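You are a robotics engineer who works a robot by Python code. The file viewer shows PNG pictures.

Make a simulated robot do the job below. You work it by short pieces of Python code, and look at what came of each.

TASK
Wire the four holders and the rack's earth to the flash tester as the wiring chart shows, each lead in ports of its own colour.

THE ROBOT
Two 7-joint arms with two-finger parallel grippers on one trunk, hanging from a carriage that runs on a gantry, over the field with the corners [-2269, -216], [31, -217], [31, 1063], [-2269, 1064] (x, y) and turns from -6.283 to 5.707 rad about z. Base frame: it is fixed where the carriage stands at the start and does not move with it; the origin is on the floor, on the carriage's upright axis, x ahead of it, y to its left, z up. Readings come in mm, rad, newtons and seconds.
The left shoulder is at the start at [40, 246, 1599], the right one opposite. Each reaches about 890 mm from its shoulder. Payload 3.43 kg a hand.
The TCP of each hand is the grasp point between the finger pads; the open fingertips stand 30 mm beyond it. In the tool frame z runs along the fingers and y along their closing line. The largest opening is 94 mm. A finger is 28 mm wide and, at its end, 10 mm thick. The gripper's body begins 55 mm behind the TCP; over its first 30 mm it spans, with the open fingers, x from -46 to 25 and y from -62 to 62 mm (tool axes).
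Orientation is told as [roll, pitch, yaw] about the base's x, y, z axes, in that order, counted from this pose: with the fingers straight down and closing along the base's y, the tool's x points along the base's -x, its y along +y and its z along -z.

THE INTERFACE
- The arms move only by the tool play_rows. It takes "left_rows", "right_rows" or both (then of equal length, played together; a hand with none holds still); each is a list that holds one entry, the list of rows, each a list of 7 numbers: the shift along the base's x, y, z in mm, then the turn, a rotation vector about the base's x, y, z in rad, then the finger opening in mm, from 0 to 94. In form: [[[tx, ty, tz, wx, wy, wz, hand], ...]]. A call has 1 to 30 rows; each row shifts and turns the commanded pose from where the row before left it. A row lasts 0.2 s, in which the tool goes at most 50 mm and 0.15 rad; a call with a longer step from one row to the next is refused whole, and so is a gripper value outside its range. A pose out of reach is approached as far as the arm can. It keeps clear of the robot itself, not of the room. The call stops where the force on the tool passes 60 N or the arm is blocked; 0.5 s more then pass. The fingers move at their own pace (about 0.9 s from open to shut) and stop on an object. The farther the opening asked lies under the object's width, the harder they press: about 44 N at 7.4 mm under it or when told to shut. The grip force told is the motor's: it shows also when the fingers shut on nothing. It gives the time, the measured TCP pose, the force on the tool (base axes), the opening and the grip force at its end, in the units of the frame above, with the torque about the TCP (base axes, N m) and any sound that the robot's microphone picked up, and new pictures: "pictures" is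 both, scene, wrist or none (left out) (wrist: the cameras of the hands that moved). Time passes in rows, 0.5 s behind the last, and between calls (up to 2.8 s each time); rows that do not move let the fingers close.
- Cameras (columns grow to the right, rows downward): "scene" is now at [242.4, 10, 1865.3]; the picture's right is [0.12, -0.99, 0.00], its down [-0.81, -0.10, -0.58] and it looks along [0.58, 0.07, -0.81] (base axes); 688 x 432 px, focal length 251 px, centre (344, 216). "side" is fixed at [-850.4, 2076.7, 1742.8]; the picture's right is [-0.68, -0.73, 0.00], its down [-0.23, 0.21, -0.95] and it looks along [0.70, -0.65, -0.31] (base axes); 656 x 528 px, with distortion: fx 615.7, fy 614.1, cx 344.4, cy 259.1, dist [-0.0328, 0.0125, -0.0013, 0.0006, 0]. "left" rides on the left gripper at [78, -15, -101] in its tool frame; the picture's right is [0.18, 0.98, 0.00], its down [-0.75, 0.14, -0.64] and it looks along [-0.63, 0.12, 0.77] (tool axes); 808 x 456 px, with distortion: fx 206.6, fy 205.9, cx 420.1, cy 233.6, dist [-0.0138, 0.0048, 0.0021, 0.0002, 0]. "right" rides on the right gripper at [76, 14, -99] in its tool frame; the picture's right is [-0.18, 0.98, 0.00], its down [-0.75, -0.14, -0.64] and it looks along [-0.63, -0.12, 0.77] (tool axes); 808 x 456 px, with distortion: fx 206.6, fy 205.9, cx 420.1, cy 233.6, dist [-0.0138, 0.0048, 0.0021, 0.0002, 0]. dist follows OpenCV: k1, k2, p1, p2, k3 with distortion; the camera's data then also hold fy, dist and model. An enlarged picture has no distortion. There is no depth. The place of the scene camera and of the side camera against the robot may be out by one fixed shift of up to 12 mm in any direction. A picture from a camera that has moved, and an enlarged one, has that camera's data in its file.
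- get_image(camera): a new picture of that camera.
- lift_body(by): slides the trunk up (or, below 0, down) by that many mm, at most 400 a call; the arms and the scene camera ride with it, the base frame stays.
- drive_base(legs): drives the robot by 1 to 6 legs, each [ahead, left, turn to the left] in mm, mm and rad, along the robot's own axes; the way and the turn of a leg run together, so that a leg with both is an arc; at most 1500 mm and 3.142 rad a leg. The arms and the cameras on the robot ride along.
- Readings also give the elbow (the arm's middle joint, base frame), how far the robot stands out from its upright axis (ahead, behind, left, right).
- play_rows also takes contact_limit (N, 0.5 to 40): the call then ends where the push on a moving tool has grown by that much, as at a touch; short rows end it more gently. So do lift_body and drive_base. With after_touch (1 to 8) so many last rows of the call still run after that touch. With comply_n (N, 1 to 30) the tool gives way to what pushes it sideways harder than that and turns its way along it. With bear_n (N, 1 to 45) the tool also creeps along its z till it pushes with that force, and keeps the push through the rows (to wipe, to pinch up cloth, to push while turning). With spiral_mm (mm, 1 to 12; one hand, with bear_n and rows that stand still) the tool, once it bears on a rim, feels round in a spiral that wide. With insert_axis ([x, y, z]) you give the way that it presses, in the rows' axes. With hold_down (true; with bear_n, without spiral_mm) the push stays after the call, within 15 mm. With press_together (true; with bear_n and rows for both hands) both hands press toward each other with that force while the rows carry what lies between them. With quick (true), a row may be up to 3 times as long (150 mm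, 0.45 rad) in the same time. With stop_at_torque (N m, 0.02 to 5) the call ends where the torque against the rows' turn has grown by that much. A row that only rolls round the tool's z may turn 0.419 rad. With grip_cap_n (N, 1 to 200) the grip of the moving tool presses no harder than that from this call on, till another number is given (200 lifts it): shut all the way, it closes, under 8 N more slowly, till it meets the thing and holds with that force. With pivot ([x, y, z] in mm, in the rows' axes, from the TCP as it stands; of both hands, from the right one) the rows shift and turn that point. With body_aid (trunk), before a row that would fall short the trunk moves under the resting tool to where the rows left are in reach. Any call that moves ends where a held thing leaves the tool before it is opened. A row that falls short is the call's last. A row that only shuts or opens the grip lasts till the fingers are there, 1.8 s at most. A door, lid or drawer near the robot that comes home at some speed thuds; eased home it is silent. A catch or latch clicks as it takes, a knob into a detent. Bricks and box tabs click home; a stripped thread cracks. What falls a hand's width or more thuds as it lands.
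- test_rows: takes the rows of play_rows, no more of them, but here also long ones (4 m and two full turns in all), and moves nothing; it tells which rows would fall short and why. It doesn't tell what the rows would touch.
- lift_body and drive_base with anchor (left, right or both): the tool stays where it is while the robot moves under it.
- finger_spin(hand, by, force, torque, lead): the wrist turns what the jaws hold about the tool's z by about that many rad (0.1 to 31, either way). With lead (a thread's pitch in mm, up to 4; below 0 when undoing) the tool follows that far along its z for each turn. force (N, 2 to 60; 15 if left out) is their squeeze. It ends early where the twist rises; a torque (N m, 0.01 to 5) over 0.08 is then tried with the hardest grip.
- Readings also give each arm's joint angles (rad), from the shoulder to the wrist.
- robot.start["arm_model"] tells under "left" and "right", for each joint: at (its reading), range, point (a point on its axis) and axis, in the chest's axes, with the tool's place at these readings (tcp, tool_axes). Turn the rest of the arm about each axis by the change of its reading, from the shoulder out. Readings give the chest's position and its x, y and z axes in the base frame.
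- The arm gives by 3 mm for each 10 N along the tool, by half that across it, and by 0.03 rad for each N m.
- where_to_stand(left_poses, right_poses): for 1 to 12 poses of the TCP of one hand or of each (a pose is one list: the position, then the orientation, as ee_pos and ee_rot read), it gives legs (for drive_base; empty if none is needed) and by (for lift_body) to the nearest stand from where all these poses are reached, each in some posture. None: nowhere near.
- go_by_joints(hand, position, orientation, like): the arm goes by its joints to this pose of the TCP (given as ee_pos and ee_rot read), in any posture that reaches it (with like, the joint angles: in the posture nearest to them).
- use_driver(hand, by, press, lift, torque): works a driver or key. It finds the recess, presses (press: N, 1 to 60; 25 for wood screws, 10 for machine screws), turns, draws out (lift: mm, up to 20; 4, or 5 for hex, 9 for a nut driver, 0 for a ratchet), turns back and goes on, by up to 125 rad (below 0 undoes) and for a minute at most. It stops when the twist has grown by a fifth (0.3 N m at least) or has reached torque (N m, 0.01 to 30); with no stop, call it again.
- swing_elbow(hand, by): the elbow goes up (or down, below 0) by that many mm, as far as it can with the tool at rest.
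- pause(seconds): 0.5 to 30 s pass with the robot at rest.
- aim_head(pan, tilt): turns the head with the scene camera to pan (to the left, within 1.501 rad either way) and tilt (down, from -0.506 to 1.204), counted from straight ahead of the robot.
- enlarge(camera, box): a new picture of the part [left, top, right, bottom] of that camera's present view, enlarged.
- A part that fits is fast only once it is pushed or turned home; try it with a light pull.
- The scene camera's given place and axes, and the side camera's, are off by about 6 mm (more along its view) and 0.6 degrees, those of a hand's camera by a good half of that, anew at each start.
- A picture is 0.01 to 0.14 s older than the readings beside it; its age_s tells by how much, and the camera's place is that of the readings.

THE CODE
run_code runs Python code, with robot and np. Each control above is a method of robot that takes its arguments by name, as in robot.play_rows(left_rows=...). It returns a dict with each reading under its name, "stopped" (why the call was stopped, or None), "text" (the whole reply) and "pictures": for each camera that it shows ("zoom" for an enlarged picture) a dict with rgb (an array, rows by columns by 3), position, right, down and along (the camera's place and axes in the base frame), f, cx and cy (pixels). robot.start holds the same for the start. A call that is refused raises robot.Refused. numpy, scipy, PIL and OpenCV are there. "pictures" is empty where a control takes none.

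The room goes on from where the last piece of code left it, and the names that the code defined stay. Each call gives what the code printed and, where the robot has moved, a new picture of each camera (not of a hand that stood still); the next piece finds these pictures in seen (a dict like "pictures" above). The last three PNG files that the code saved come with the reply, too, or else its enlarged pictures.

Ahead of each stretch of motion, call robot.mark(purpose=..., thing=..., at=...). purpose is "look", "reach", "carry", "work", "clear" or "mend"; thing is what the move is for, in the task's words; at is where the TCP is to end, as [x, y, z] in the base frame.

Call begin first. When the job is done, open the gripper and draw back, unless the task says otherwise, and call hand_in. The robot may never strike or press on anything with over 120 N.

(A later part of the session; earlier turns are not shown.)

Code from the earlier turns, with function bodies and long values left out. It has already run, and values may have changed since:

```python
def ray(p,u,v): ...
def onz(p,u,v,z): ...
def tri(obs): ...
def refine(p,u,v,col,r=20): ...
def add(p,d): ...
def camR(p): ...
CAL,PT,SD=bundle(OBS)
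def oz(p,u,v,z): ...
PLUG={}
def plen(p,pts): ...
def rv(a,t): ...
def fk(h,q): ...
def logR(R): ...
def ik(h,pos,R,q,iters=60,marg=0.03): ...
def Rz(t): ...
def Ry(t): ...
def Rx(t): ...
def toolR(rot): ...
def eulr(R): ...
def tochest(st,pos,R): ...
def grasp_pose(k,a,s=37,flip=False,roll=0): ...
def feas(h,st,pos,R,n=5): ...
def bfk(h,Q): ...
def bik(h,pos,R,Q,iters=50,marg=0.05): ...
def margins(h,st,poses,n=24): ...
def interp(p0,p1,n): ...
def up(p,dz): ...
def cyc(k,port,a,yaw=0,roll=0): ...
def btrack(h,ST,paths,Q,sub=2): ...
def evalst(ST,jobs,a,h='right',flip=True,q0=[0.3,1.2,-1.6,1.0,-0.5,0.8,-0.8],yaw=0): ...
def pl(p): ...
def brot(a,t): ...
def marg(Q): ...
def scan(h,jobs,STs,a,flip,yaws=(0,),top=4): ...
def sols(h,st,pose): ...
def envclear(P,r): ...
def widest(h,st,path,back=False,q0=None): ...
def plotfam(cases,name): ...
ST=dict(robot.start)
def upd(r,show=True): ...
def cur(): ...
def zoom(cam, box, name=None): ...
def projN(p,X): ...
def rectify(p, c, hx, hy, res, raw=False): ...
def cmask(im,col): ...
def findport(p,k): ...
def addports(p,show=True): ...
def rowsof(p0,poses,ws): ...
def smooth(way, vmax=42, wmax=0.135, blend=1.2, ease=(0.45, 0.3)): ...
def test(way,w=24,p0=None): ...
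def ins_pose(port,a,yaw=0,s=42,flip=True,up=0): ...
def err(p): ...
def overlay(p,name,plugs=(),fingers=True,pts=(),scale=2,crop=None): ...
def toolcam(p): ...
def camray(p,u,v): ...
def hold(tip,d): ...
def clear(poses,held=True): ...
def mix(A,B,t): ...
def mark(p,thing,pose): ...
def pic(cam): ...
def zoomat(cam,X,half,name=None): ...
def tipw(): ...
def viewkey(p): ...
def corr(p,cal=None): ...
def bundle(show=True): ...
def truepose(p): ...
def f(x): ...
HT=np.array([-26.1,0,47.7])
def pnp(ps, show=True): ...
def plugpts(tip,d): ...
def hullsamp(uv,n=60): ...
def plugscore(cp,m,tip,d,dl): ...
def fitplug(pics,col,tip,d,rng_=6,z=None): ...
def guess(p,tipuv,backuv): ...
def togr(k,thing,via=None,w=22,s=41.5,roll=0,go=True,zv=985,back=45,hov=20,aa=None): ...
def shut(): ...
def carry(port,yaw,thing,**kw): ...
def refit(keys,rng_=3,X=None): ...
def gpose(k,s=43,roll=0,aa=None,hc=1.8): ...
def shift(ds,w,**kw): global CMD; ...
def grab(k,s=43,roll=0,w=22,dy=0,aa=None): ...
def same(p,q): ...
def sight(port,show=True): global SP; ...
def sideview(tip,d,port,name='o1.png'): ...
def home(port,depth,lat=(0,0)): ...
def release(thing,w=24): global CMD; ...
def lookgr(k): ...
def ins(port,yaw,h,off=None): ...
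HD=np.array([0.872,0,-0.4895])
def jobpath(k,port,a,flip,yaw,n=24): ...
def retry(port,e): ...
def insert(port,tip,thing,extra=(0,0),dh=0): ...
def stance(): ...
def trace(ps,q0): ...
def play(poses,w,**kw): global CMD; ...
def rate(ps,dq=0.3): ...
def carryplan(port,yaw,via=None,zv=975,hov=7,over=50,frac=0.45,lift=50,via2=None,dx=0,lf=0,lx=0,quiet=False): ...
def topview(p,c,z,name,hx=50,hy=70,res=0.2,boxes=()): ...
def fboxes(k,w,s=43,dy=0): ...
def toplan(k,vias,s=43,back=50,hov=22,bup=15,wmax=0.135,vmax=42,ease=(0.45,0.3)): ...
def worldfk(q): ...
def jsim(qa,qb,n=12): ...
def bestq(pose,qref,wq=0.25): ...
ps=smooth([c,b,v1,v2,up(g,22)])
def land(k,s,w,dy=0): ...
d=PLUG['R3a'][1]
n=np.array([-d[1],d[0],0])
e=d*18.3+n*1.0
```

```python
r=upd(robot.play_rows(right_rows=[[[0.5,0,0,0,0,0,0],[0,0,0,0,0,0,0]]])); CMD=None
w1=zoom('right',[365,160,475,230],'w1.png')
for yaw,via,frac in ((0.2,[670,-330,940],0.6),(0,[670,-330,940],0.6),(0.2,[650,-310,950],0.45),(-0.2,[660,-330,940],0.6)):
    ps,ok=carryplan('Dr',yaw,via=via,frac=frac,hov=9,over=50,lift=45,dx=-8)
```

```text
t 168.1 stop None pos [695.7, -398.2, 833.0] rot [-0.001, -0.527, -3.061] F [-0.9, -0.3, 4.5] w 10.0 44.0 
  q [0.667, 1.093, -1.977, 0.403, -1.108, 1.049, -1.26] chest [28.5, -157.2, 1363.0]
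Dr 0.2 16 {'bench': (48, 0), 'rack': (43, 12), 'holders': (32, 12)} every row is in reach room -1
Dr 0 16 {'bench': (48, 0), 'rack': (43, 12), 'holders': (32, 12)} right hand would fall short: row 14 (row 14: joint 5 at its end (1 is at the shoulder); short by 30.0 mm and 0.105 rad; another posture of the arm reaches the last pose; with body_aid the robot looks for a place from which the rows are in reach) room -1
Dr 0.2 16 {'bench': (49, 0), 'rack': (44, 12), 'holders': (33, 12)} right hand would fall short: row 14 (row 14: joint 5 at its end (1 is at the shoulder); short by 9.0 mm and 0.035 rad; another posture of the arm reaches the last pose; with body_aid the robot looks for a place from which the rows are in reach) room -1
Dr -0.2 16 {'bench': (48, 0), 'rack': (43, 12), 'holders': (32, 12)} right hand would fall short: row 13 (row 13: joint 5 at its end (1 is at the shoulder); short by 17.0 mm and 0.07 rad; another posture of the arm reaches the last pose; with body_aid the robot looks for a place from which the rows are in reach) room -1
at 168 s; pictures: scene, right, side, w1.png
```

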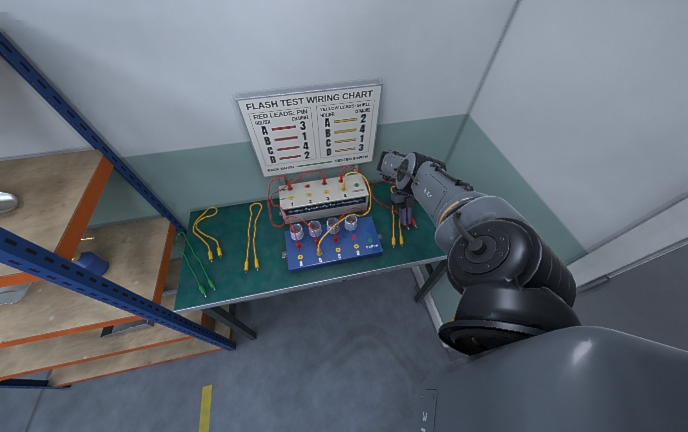

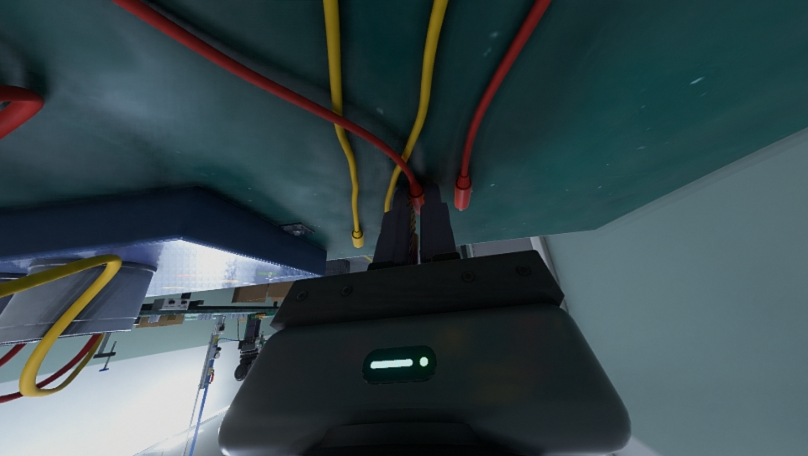

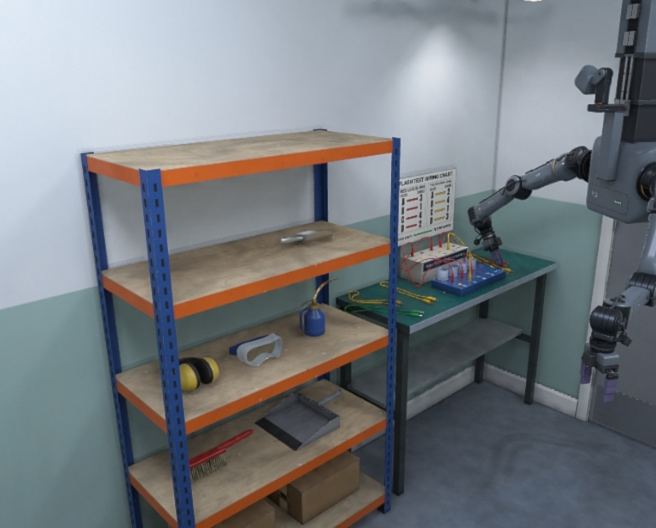

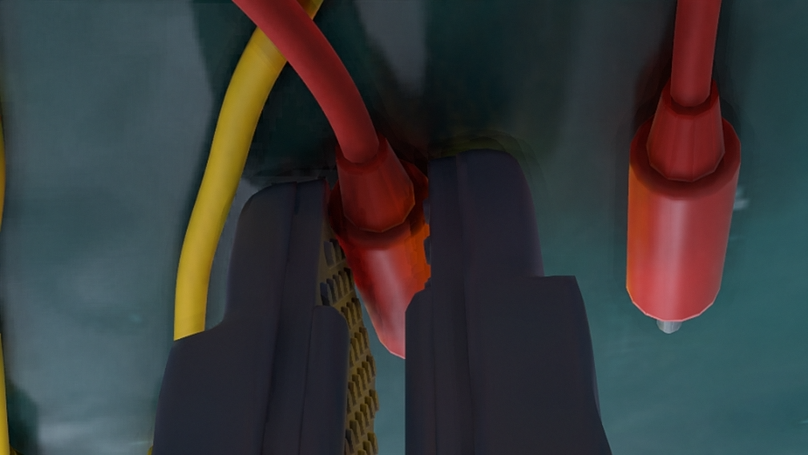

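```python
sv=dict(ST)
def cpath(port,yaw,vias,hov=9,over=50,dx=-8,vmax=40,wmax=0.135):
    c=cur(); hv=ins(port,yaw,hov)
    way=[c]+[(np.array(v[:3],float),mix(c[1],hv[1],v[3])) for v in vias]+[(hv[0]+[dx,0,over],hv[1]),hv]
    return smooth(way,vmax=vmax,wmax=wmax)
for L in (60,90,120):
    ST.update(sv); ST['chest position']=list(np.array(sv['chest position'])+[0,0,L]); ST['right_ee_pos']=list(np.array(sv['right_ee_pos'])+[0,0,L])
    for yaw in (-0.3,0,0.3,0.55):
        ps=cpath('Dr',yaw,[(660,-320,945,0.55)]); m,ms=rate(ps+[ins('Dr',yaw,-14)]); print(L,yaw,m,ms[::2])
ST.update(sv)
```

```text
60 -0.3 -1 [0.45, 0.54, 0.66]
60 0 -1 [0.46, 0.58, 0.65, 0.9, 0.82, 0.8, 0.69, 0.6, 0.53, 0.49, 0.26]
60 0.3 -1 [0.47, 0.61, 0.69]
60 0.55 -1 [0.47, 0.57, 0.66, 0.45, 0.51, 0.61, 0.7, 0.65, 0.6, 0.57, 0.18]
90 -0.3 -1 [0.53, 0.55, 0.66]
90 0 -1 [0.53, 0.58, 0.66]
90 0.3 -1 [0.47, 0.61, 0.71, 0.43, 0.29, 0.33, 0.39, 0.53, 0.41]
90 0.55 -1 [0.48, 0.59, 0.74]
120 -0.3 -1 [0.54, 0.56, 0.66, 0.8]
120 0 -1 [0.53, 0.59, 0.74]
120 0.3 -1 [0.53, 0.62, 0.72]
120 0.55 -1 [0.52, 0.63, 0.74]
at 168 s; pictures: none, as the robot has not moved
```

```python
def rate(ps,dq=0.32,sub=2):
    dense=[];p=cur()
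    for x in ps: dense+=interp(p,x,sub); p=x
    prev=(np.array([ST['right_joint angles']],float),np.array([9.]));st=stance();ms=[]; wt=np.array([0.45,1,0.45,1,1,1,1]); 
    global LASTQ
    for p in dense:
        Q,E,P5=sols('right',st,p)
        if not len(Q): return -1,ms
        m=np.minimum(marg(Q),envclear(E,65)/100+0.15)
        D=(np.abs(Q[:,None]-prev[0][None])*wt).max(2); reach=np.where(D<dq,prev[1][None],-1).max(1)
        k=reach>-1
        if not k.any(): return -1,ms
        ms.append(round(float(m[k].max()),2)); prev=(Q[k],np.minimum(m,reach)[k])
    LASTQ=prev[0][prev[1].argmax()]
    return round(float(prev[1].max()),2),ms
for L in (0,60,100,140):
    ST.update(sv); ST['chest position']=list(np.array(sv['chest position'])+[0,0,L]); ST['right_ee_pos']=list(np.array(sv['right_ee_pos'])+[0,0,L])
    for yaw in (-0.4,0,0.4):
        ps=cpath('Dr',yaw,([(695,-398,880,0)] if L==0 else [])+[(660,-320,945,0.55)],over=40); m,ms=rate(ps+[ins('Dr',yaw,-14)]); print(L,yaw,m,ms[::2],LASTQ)
ST.update(sv)
Q,E,P5=sols('right',stance(),ins('Dr',0.2,30)); o=np.argsort(E[:,2])
for j in o[::3]: print(Q[j],E[j].round(),marg(Q)[j].round(2))
```

```text
0 -0.4 0.09 [0.47, 0.44, 0.44, 0.74, 0.77, 0.74, 0.69, 0.59, 0.5, 0.43, 0.41, 0.4, 0.41, 0.3, 0.23, 0.24, 0.26] [ 0.75  1.02 -2.1   1.71  1.26 -1.85 -1.43]
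0 0 -1 [0.47, 0.45, 0.43, 0.82, 0.77, 0.7, 0.63, 0.52, 0.43, 0.39, 0.32, 0.33] [ 0.75  1.02 -2.1   1.71  1.26 -1.85 -1.43]
0 0.4 0.09 [0.47, 0.42, 0.47, 0.84, 0.79, 0.71, 0.65, 0.59, 0.5, 0.44, 0.43, 0.38, 0.39, 0.36, 0.31, 0.35, 0.41] [-0.64 -0.1   0.58  1.92 -0.03 -0.27 -2.85]
60 -0.4 0.31 [0.53, 0.53, 0.64, 0.81, 0.86, 0.83, 0.72, 0.63, 0.57, 0.55, 0.56, 0.52, 0.38, 0.31, 0.32, 0.35] [ 0.37  0.94 -1.63  1.52  1.02 -1.66 -1.35]
60 0 0.24 [0.53, 0.58, 0.64, 0.9, 0.87, 0.81, 0.7, 0.61, 0.57, 0.5, 0.49, 0.53, 0.48, 0.42, 0.45, 0.47] [-0.51  0.09  0.12  1.66  0.77 -0.35 -2.7 ]
60 0.4 0.23 [0.52, 0.6, 0.72, 0.91, 0.86, 0.8, 0.72, 0.64, 0.58, 0.55, 0.54, 0.56, 0.44, 0.44, 0.47, 0.52] [-0.66  0.11  0.34  1.7   0.21 -0.14 -2.7 ]
100 -0.4 0.31 [0.53, 0.56, 0.64, 0.39, 0.61, 0.88, 0.79, 0.68, 0.59, 0.66, 0.68, 0.6, 0.43, 0.37, 0.38, 0.43] [ 0.21  0.8  -1.42  1.31  1.1  -1.52 -1.5 ]
100 0 0.31 [0.53, 0.58, 0.67, 0.52, 0.91, 0.88, 0.78, 0.7, 0.65, 0.5, 0.61, 0.66, 0.54, 0.5, 0.51, 0.53] [-0.45  0.1   0.11  1.49  0.75 -0.27 -2.62]
100 0.4 0.3 [0.52, 0.63, 0.73, 0.51, 0.92, 0.88, 0.81, 0.74, 0.69, 0.49, 0.46, 0.63, 0.53, 0.52, 0.55, 0.57] [-0.59  0.11  0.32  1.54  0.22 -0.05 -2.7 ]
140 -0.4 0.38 [0.53, 0.58, 0.65, 0.77, 0.43, 0.44, 0.6, 0.65, 0.79, 0.78, 0.8, 0.68, 0.52, 0.46, 0.5, 0.55] [ 0.09  0.64 -1.17  1.09  1.07 -1.32 -1.57]
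140 0 0.36 [0.54, 0.59, 0.75, 0.84, 0.36, 0.38, 0.51, 0.62, 0.56, 0.74, 0.75, 0.8, 0.6, 0.53, 0.55, 0.59] [-0.36  0.03  0.19  1.32  0.68 -0.13 -2.62]
140 0.4 0.37 [0.53, 0.64, 0.75, 0.91, 0.37, 0.39, 0.45, 0.55, 0.58, 0.52, 0.8, 0.67, 0.59, 0.58, 0.62, 0.65] [-0.53  0.17  0.23  1.36  0.3   0.04 -2.62]
[-0.56 -0.25  0.58  2.07  0.16 -0.44 -3.  ] [ 125. -345. 1067.] 0.0
[-0.68 -0.02  0.37  2.07  0.39 -0.47 -2.84] [ 170. -415. 1082.] 0.16
[-0.77  0.29  0.14  2.05  0.65 -0.53 -2.66] [ 246. -473. 1110.] 0.34
[-0.8   0.51 -0.01  2.04  0.84 -0.6  -2.54] [ 308. -494. 1134.] 0.35
[ 0.96 -0.38  2.5   2.01 -1.11 -0.73  2.42] [ 294.   23. 1158.] 0.02
[-0.75  0.85 -0.3   2.01  1.11 -0.73 -2.35] [ 407. -489. 1174.] 0.36
[-0.62  1.04 -0.57  1.99  1.27 -0.83 -2.25] [ 463. -465. 1197.] 0.2
[-0.41  1.17 -0.89  1.98  1.39 -0.91 -2.17] [ 500. -437. 1213.] 0.07
[ 2.8   1.95  2.16  1.97  1.42 -0.93 -2.16] [ 508. -430. 1216.] 0.05
at 168 s; pictures: none, as the robot has not moved
```

```python
mark('carry','red lead',ins('Dr',0,-14))
r=upd(robot.lift_body(by=100)); CMD=None
for yaw in (-0.3,0,0.3):
    ps=cpath('Dr',yaw,[(660,-310,950,0.55)],over=45); m,ms=rate(ps+[ins('Dr',yaw,-14)]); print(yaw,len(ps),m,clear(ps[:-2]),test(ps+[ins('Dr',yaw,-18),ins('Dr',yaw,60)],0))
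```

```text
t 169.9 stop None pos [695.8, -399.2, 932.3] rot [0.001, -0.525, -3.061] F [-0.2, 0.7, -0.2] w 10.0 44.4 
  q [0.66, 1.087, -1.969, 0.391, -1.115, 1.051, -1.271] chest [29.5, -156.3, 1463.4]
-0.3 15 0.3 {'rack': (43, 12), 'holders': (32, 12)} every row is in reach
0 15 0.3 {'rack': (43, 12), 'holders': (32, 12)} every row is in reach
0.3 15 0.3 {'rack': (43, 12), 'holders': (32, 12)} every row is in reach
at 170 s; pictures: scene, right, left, side
```

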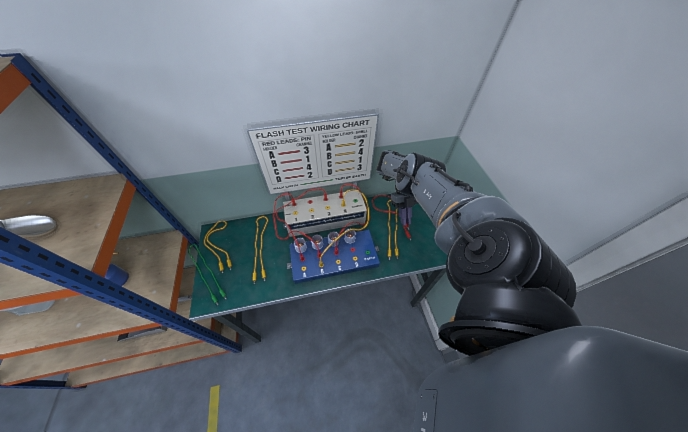

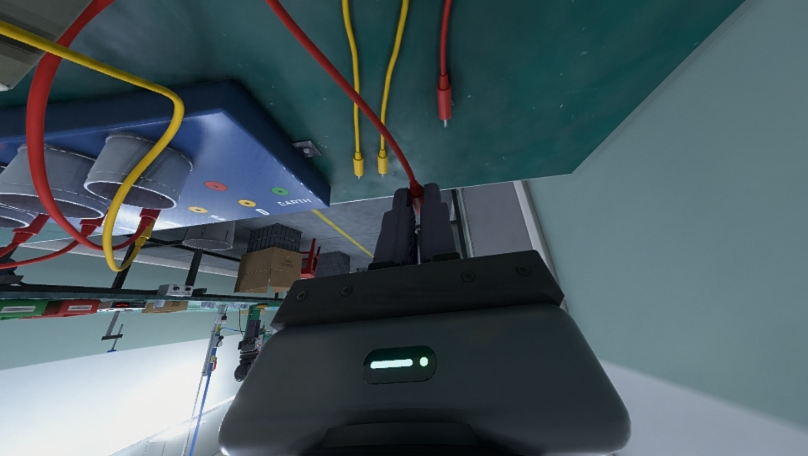

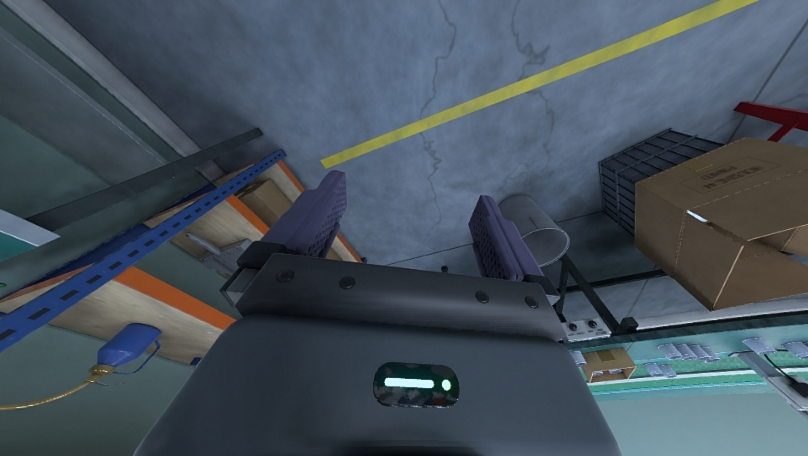

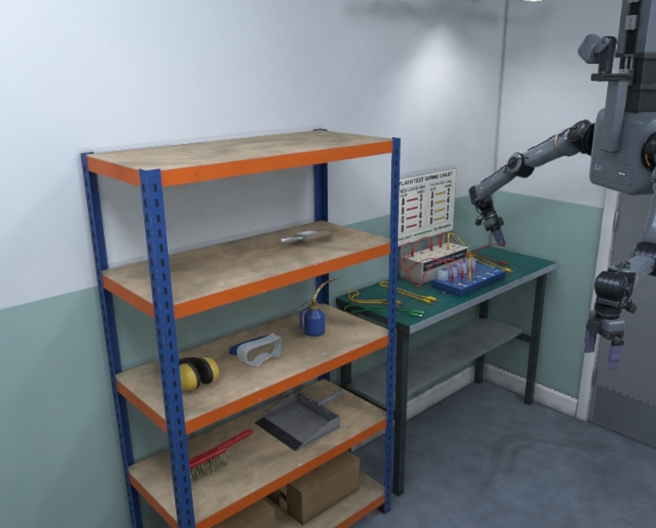

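```python
def docarry(port,yaw,thing,ps):
    m,ms=rate(ps+[ins(port,yaw,-14)]); t=test(ps+[ins(port,yaw,-18)],0); print(len(ps),'room',m,clear(ps[1:-2]),t)
    if t!='every row is in reach' or m<0.04: return None
    mark('carry',thing,ins(port,yaw,-14)); play(ps,0); print(err(ps[-1]),ST['right_elbow'])
    tip,d,_=sight(port); sideview(tip,d,port); return tip,d
out=docarry('Dr',-0.2,'red lead',cpath('Dr',-0.2,[(660,-310,950,0.55)],over=45,hov=8))
if out: tip,d=out
```

```text
15 room 0.31 {'rack': (42, 11), 'holders': (32, 11)} every row is in reach
t 173.9 stop None pos [619.8, -171.0, 889.3] rot [-0.003, 1.055, 2.944] F [-0.8, -0.2, -0.4] w 10.0 43.4 
  q [0.534, 1.035, -1.847, 1.602, 0.344, -1.531, -0.688] chest [29.5, -156.2, 1463.4]
(array([ 1.38, -0.51,  1.12]), array([2.29, 3.9 , 5.02])) [546.9, -302.9, 1288.6]
pnp ['Eg', '1y'] [ 0.59  1.63  0.52 -1.13  0.82 -1.14] rms 0.08056595028077991
tip-port [-0.4  -0.21  8.38] axis [0. 0. 1.] true-read [-2.68  0.53 -0.67]
at 175 s; pictures: scene, right, side, o1.png
```

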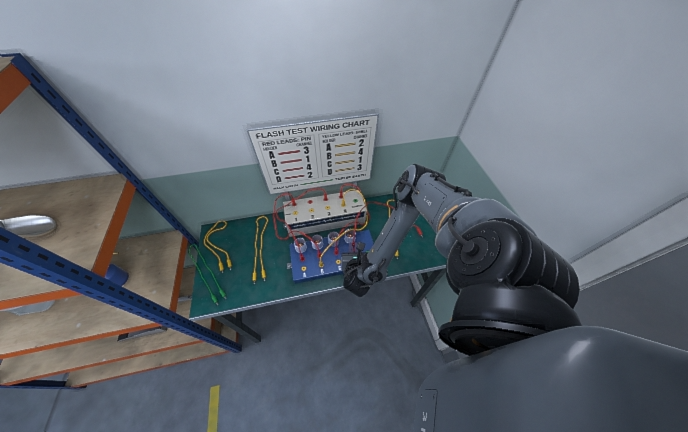

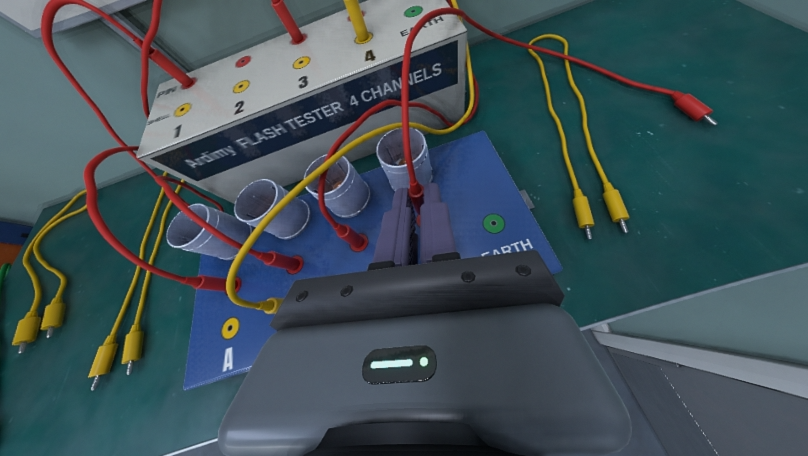

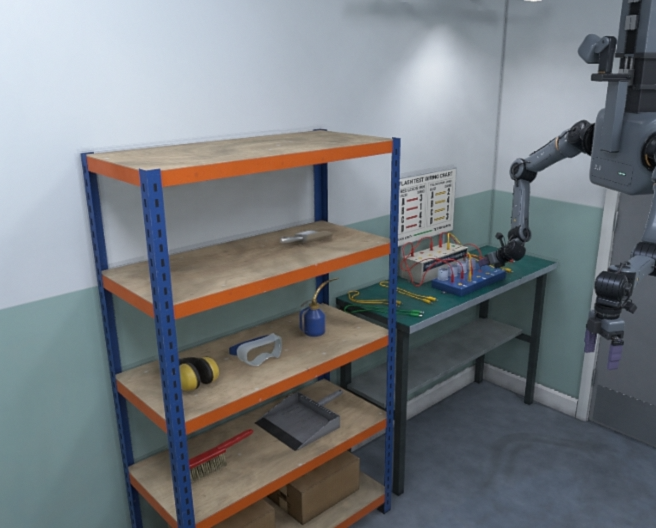

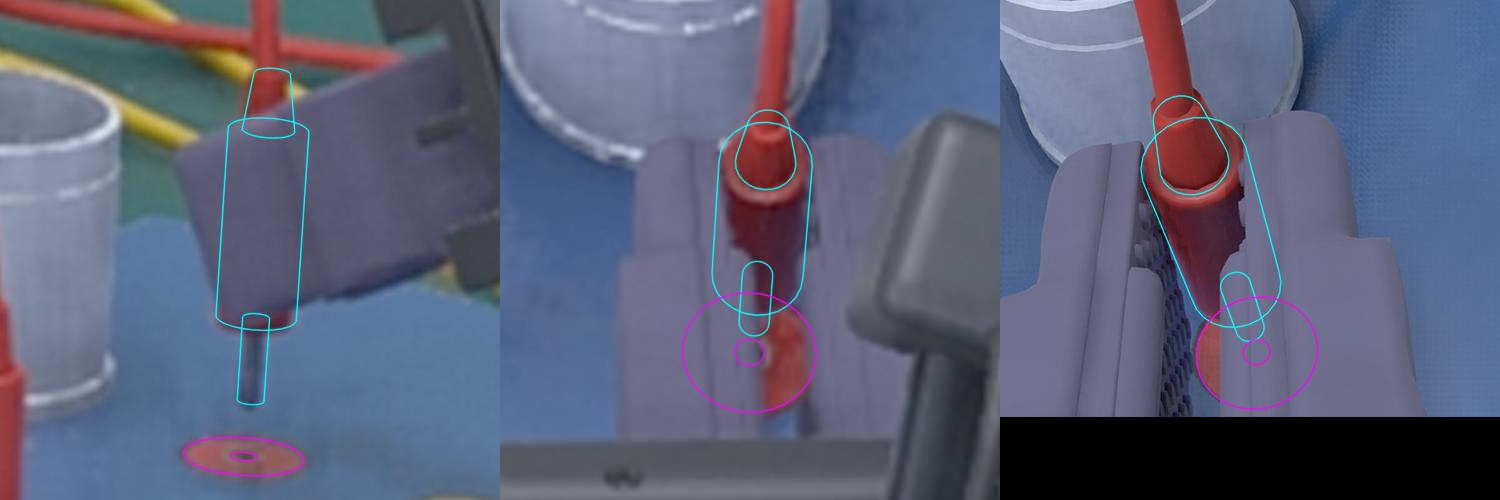

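```python
def sight(port,show=True):
    global SP
    ps=[zoom('right',b) for b in ([440,90,808,330],[20,120,390,390],[140,0,520,150])]; same(ps[1],ps[0]); same(ps[2],ps[0]); SP=ps[0]
    ob=pnp(ps,show); tp=truepose(ps[0]); tip=tp[0]+tp[1]@HT
    print('tip-port',tip-PT[port],'axis',tp[1]@HD,'true-read',tp[0]-cur()[0])
    return tip,tp[1]@HD,ps
tip,d,_=sight('Dr')
res=insert('Dr',tip,'red lead',dh=-0.5)
w2=zoomat('scene',[700,-400,805],57,'w2.png')
```

```text
pnp ['Eg', 'Ay', '1y', '2y', '3y', 'Tg', '2r'] [ 0.94  1.49  1.13 -2.01 -1.28 -1.27] rms 0.18633201617306072
tip-port [-0.37  0.04  7.65] axis [ 0. -0.  1.] true-read [-2.62  0.67 -1.37]
t 178.7 stop None pos [619.6, -169.4, 874.6] rot [0.0, 1.058, 2.945] F [-0.7, -1.5, 4.0] w 10.0 43.6 
  q [0.503, 1.0, -1.822, 1.541, 0.337, -1.511, -0.681] chest [29.5, -156.2, 1463.3]
depth 7.6
t 180.4 stop None pos [617.9, -169.3, 866.6] rot [-0.001, 1.07, 2.942] F [-4.5, -0.2, 18.1] w 10.0 43.6 
  q [0.492, 0.97, -1.822, 1.499, 0.339, -1.511, -0.672] chest [29.9, -156.3, 1463.6]
heard snap
pnp ['Eg', 'Ay', '1y', '2y', '3y', '2r'] [ 1.44  1.33  0.7  -0.8   0.29 -2.21] rms 0.18029055220813633
tip-port [  0.04   0.2  -13.91] axis [-0.01  0.    1.  ] true-read [-0.9  -0.6  -0.64]
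at 180 s; pictures: scene, right, side, o1.png, w2.png
```

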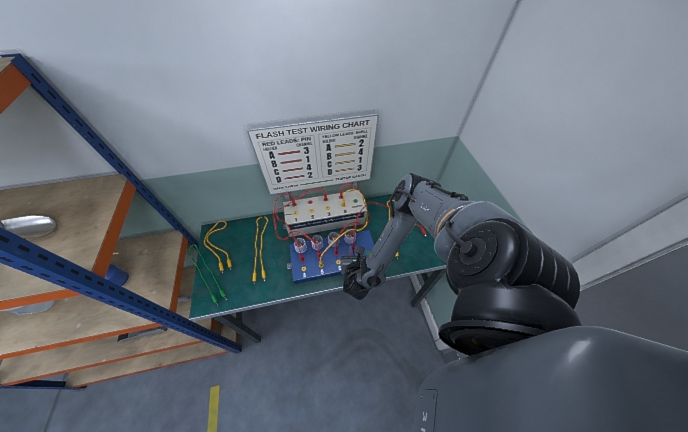

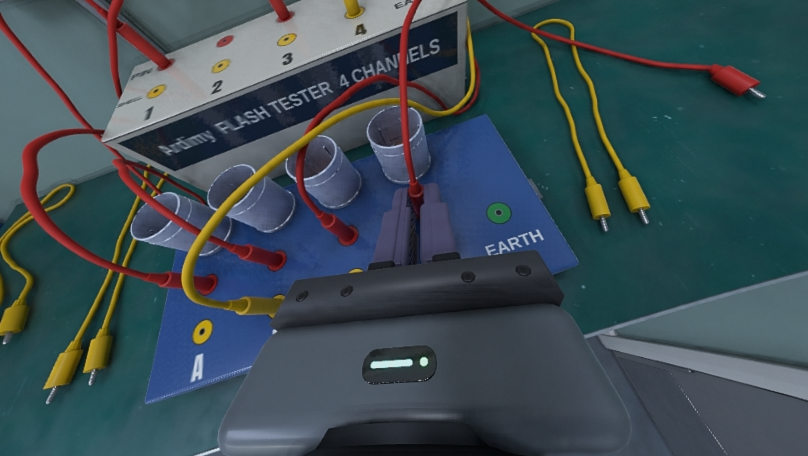

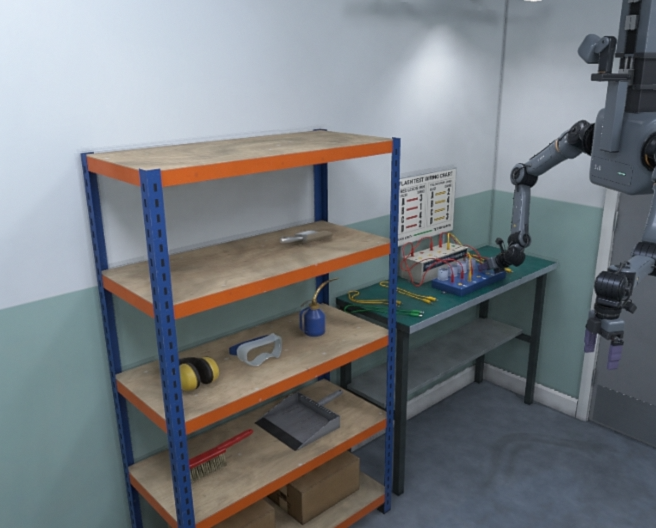

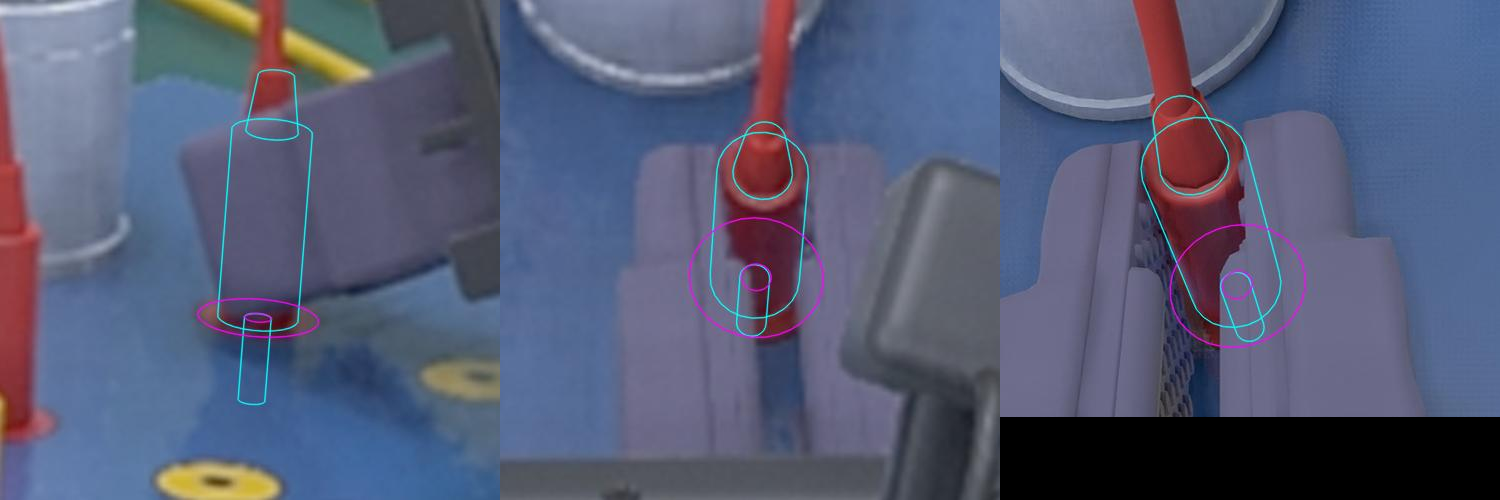

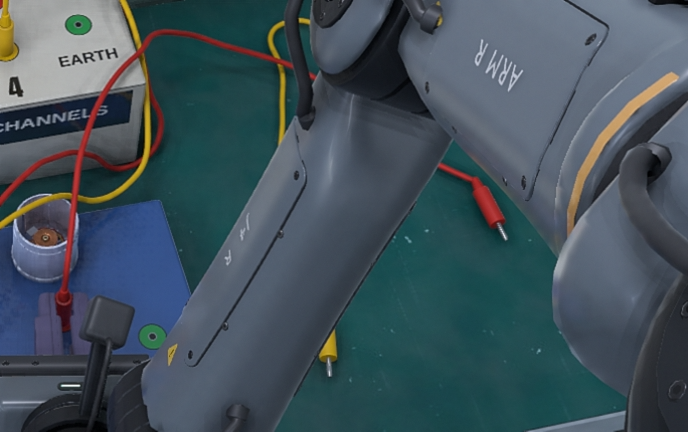

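```python
r=release('red lead')
PLUG['R3b']=fitplug([w2],'r',*guess(w2,(506,240),(474,179)),3)
w1=same(zoom('right',[620,20,808,140]),pic('right')); fitplug([w1],'r',*PLUG['R3b'],6)
zoom('right',[365,160,475,230],'w1.png')
st=stance(); g=gpose('R3b',42.5)
for z in (1400,1370,1340,1310,1280):
    s_=(st[0],st[1],z,st[3]); Q=sols('right',s_,g)[0]; print(z,len(Q),Q[marg(Q).argmax()] if len(Q) else None)
```

```text
t 181.3 stop None pos [618.5, -170.4, 869.1] rot [-0.001, 1.053, 2.944] F [-0.5, -0.2, -0.3] w 24.1 0.0 
  q [0.483, 0.99, -1.798, 1.522, 0.33, -1.499, -0.679] chest [29.5, -156.2, 1463.3]
plug [ 656.84 -507.73  804.7 ] deg 2.8 score 0.7
plug [ 659.93 -512.77  804.7 ] deg 2.8 score 0.72
1400 0 None
1370 30 [ 0.32  1.17 -2.12  0.35 -0.04  1.31 -0.45]
1340 52 [ 0.51  1.25 -2.14  0.49 -0.55  1.24 -0.9 ]
1310 51 [ 0.58  1.28 -2.1   0.47 -0.89  1.22 -1.2 ]
1280 32 [ 0.72  1.34 -2.14  0.53 -1.07  1.16 -1.35]
at 181 s; pictures: scene, right, side, w1.png
```

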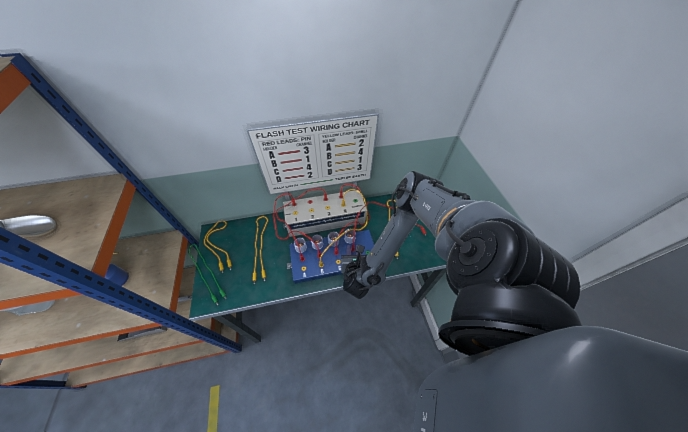

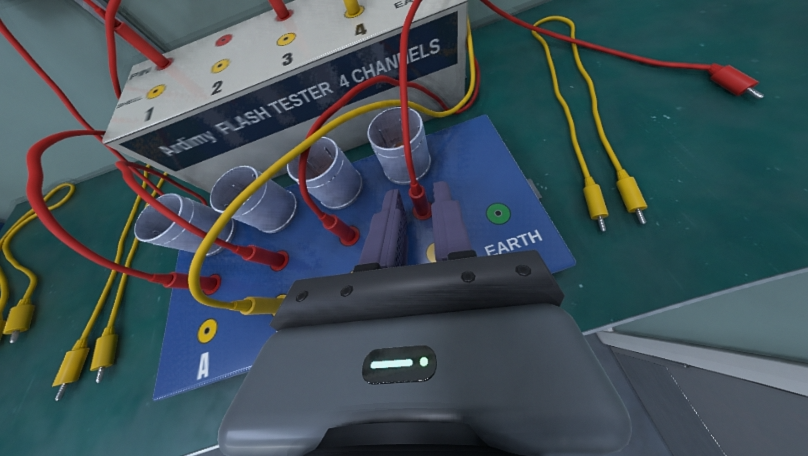

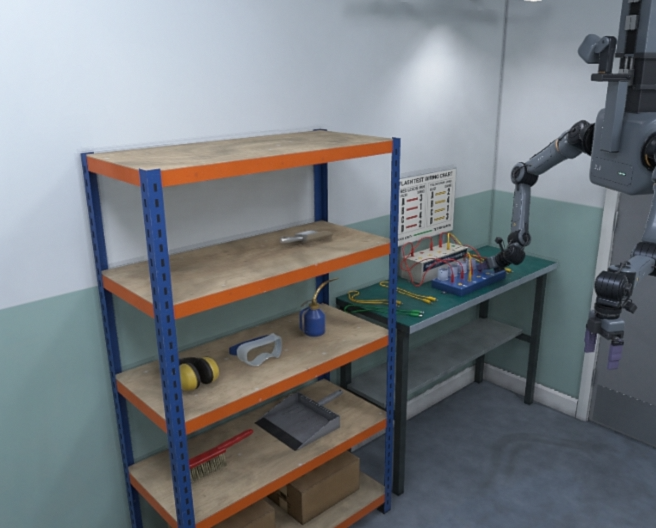

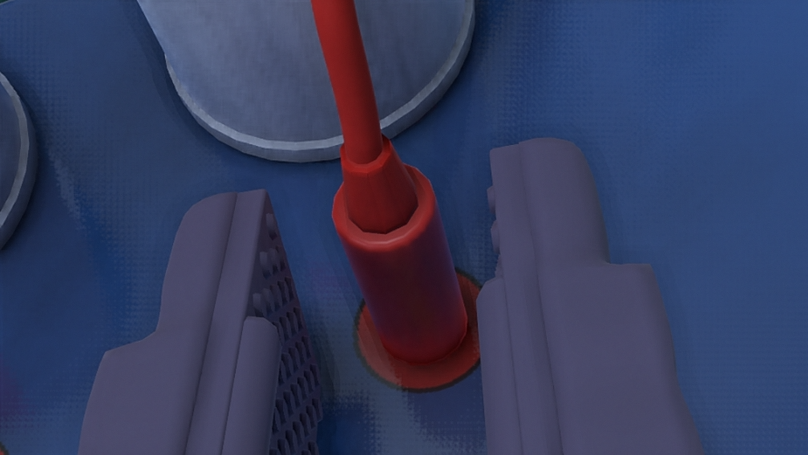

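```python
L=143; g=gpose('R3b',42.5); gh=up(g,L); c=cur(); b=(c[0]-40*c[1][:,2]+[0,0,20],c[1])
ps=smooth([c,b,(np.array([640,-350,990.]),mix(c[1],g[1],0.45)),up(gh,26)],ease=(0.45,0.25)); m,ms=rate(ps+[gh]); t=test(ps+[gh]); print(len(ps),m,ms[::2],t,clear(ps[1:],False))
if t=='every row is in reach' and m>0.1:
    mark('reach','red lead',g); r=play(ps,[24]*3+[22]*(len(ps)-3)); print(err(ps[-1]),ST['right_elbow'])
    r=upd(robot.lift_body(by=-L)); CMD=None; print(err(up(g,26))); A,B=lookgr('R3b')
```

```text
15 0.43 [0.49, 0.46, 0.55, 0.59, 0.52, 0.5, 0.53, 0.61, 0.71, 0.73, 0.77, 0.84, 0.79, 0.49, 0.47, 0.45] every row is in reach {'rack': (51, 0), 'holders': (53, 0)}
t 185.4 stop None pos [702.2, -503.9, 1001.0] rot [-0.001, -0.517, -3.097] F [0.1, -0.2, 1.4] w 21.9 0.0 
  q [0.583, 1.264, -2.049, 0.407, -1.087, 1.211, -1.382] chest [30.1, -156.5, 1460.7]
(array([ 0.04,  1.6 , -1.48]), array([ 1.18, -6.55, -5.05])) [561.3, -357.0, 1347.9]
t 187.7 stop None pos [702.0, -503.4, 857.9] rot [-0.003, -0.516, -3.098] F [0.1, 0.0, -0.8] w 21.9 0.1 
  q [0.574, 1.26, -2.046, 0.401, -1.079, 1.215, -1.375] chest [29.6, -157.0, 1319.9]
(array([-0.16,  2.1 , -1.58]), array([ 2.95, -7.47, -7.04]))
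hand plug [ 656.52 -507.23  804.7 ] deg 2.7 score 0.73
scene plug [ 656.72 -507.8   804.7 ] deg 2.9 score 0.61
at 188 s; pictures: scene, right, left, side, o1.png
```

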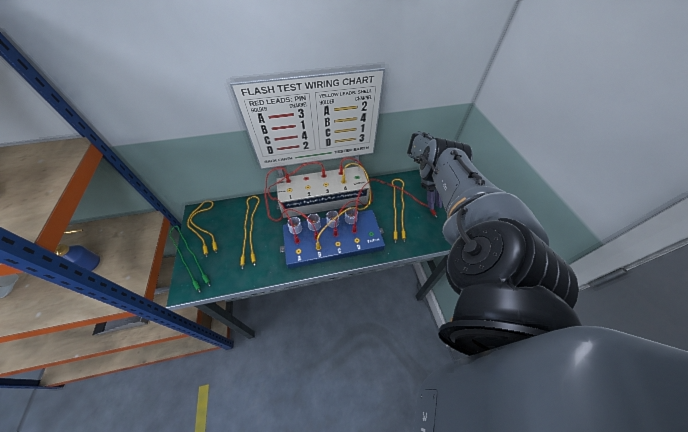

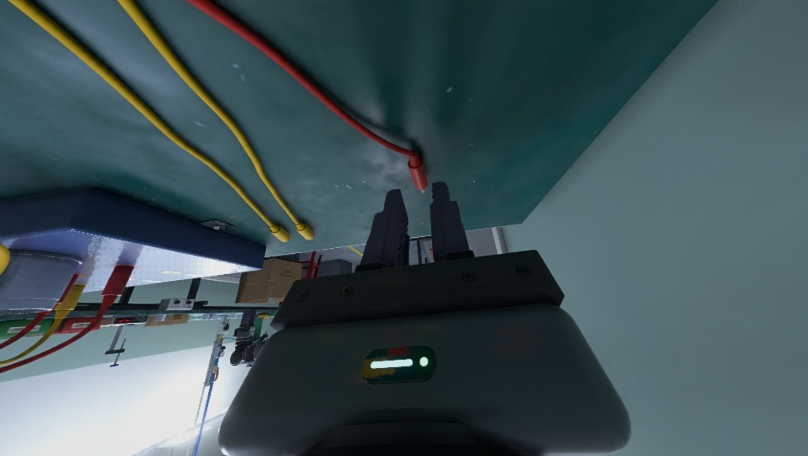

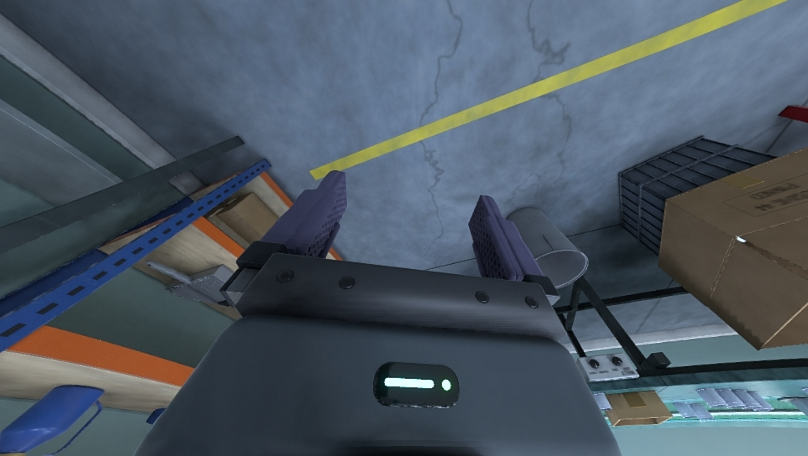

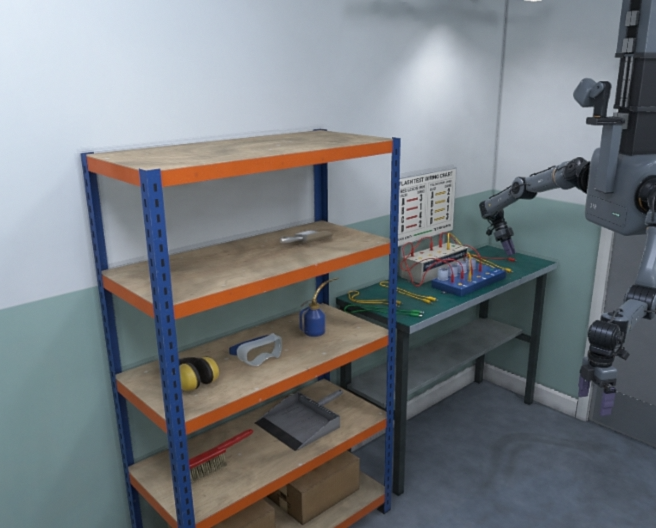

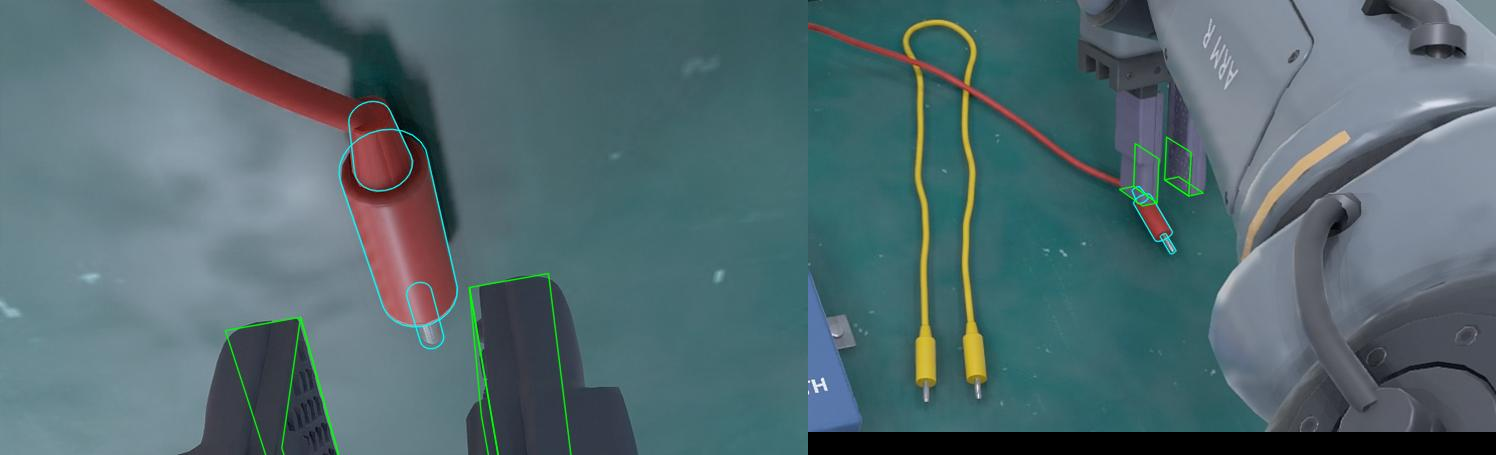

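```python
if grab('R3b',s=42.5):
    c=cur()
    ps=cpath('2r',0.1,[(c[0][0],c[0][1],880,0),(715,-400,985,0.45),(735,-170,1045,0.95),(775,-55,1020,1)],over=28,dx=-8,hov=8)
    out=docarry('2r',0.1,'red lead',ps)
    if out: tip,d=out
```

```text
plug [ 656.52 -507.26  804.7 ] deg 2.7 score 0.73
t 190.7 stop stopped in row 12 (right hand): the force on the tool changed by as much as was asked; the commanded pose now lies on the row's line, as far along as the tool got pos [701.1, -507.1, 834.6] rot [-0.002, -0.524, -3.086] F [-0.2, 0.7, 0.5] w 21.9 0.1 
  q [0.483, 1.196, -2.065, 0.34, -0.881, 1.292, -1.21] chest [29.6, -157.1, 1319.8]
err (array([-0.88, -2.18,  1.12]), array([1.71, 0.49, 6.45]))
t 191.5 stop None pos [701.1, -507.1, 834.6] rot [-0.002, -0.524, -3.086] F [0.0, 0.2, -0.2] w 10.5 44.0 
  q [0.482, 1.196, -2.065, 0.34, -0.881, 1.292, -1.21] chest [29.5, -157.1, 1319.9]
20 room 0.31 {'bench': (53, 0), 'tester': (38, 16), 'chart': (41, 16)} every row is in reach
t 196.1 stop None pos [848.5, -42.6, 951.6] rot [-0.002, 1.058, -3.047] F [-0.4, 0.1, 0.0] w 10.5 43.8 
  q [0.834, 1.339, -1.407, 1.573, -0.202, -1.021, -0.958] chest [29.4, -157.2, 1320.2]
(array([ 0.72,  0.11, -0.63]), array([ 0.85,  1.37, -3.66])) [580.5, -339.7, 1252.5]
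no ports
tip-port [2.   0.35 8.6 ] axis [0. 0. 1.] true-read [-0.51  0.95  1.26]
at 196 s; pictures: scene, right, side, w1.png, o1.png
```

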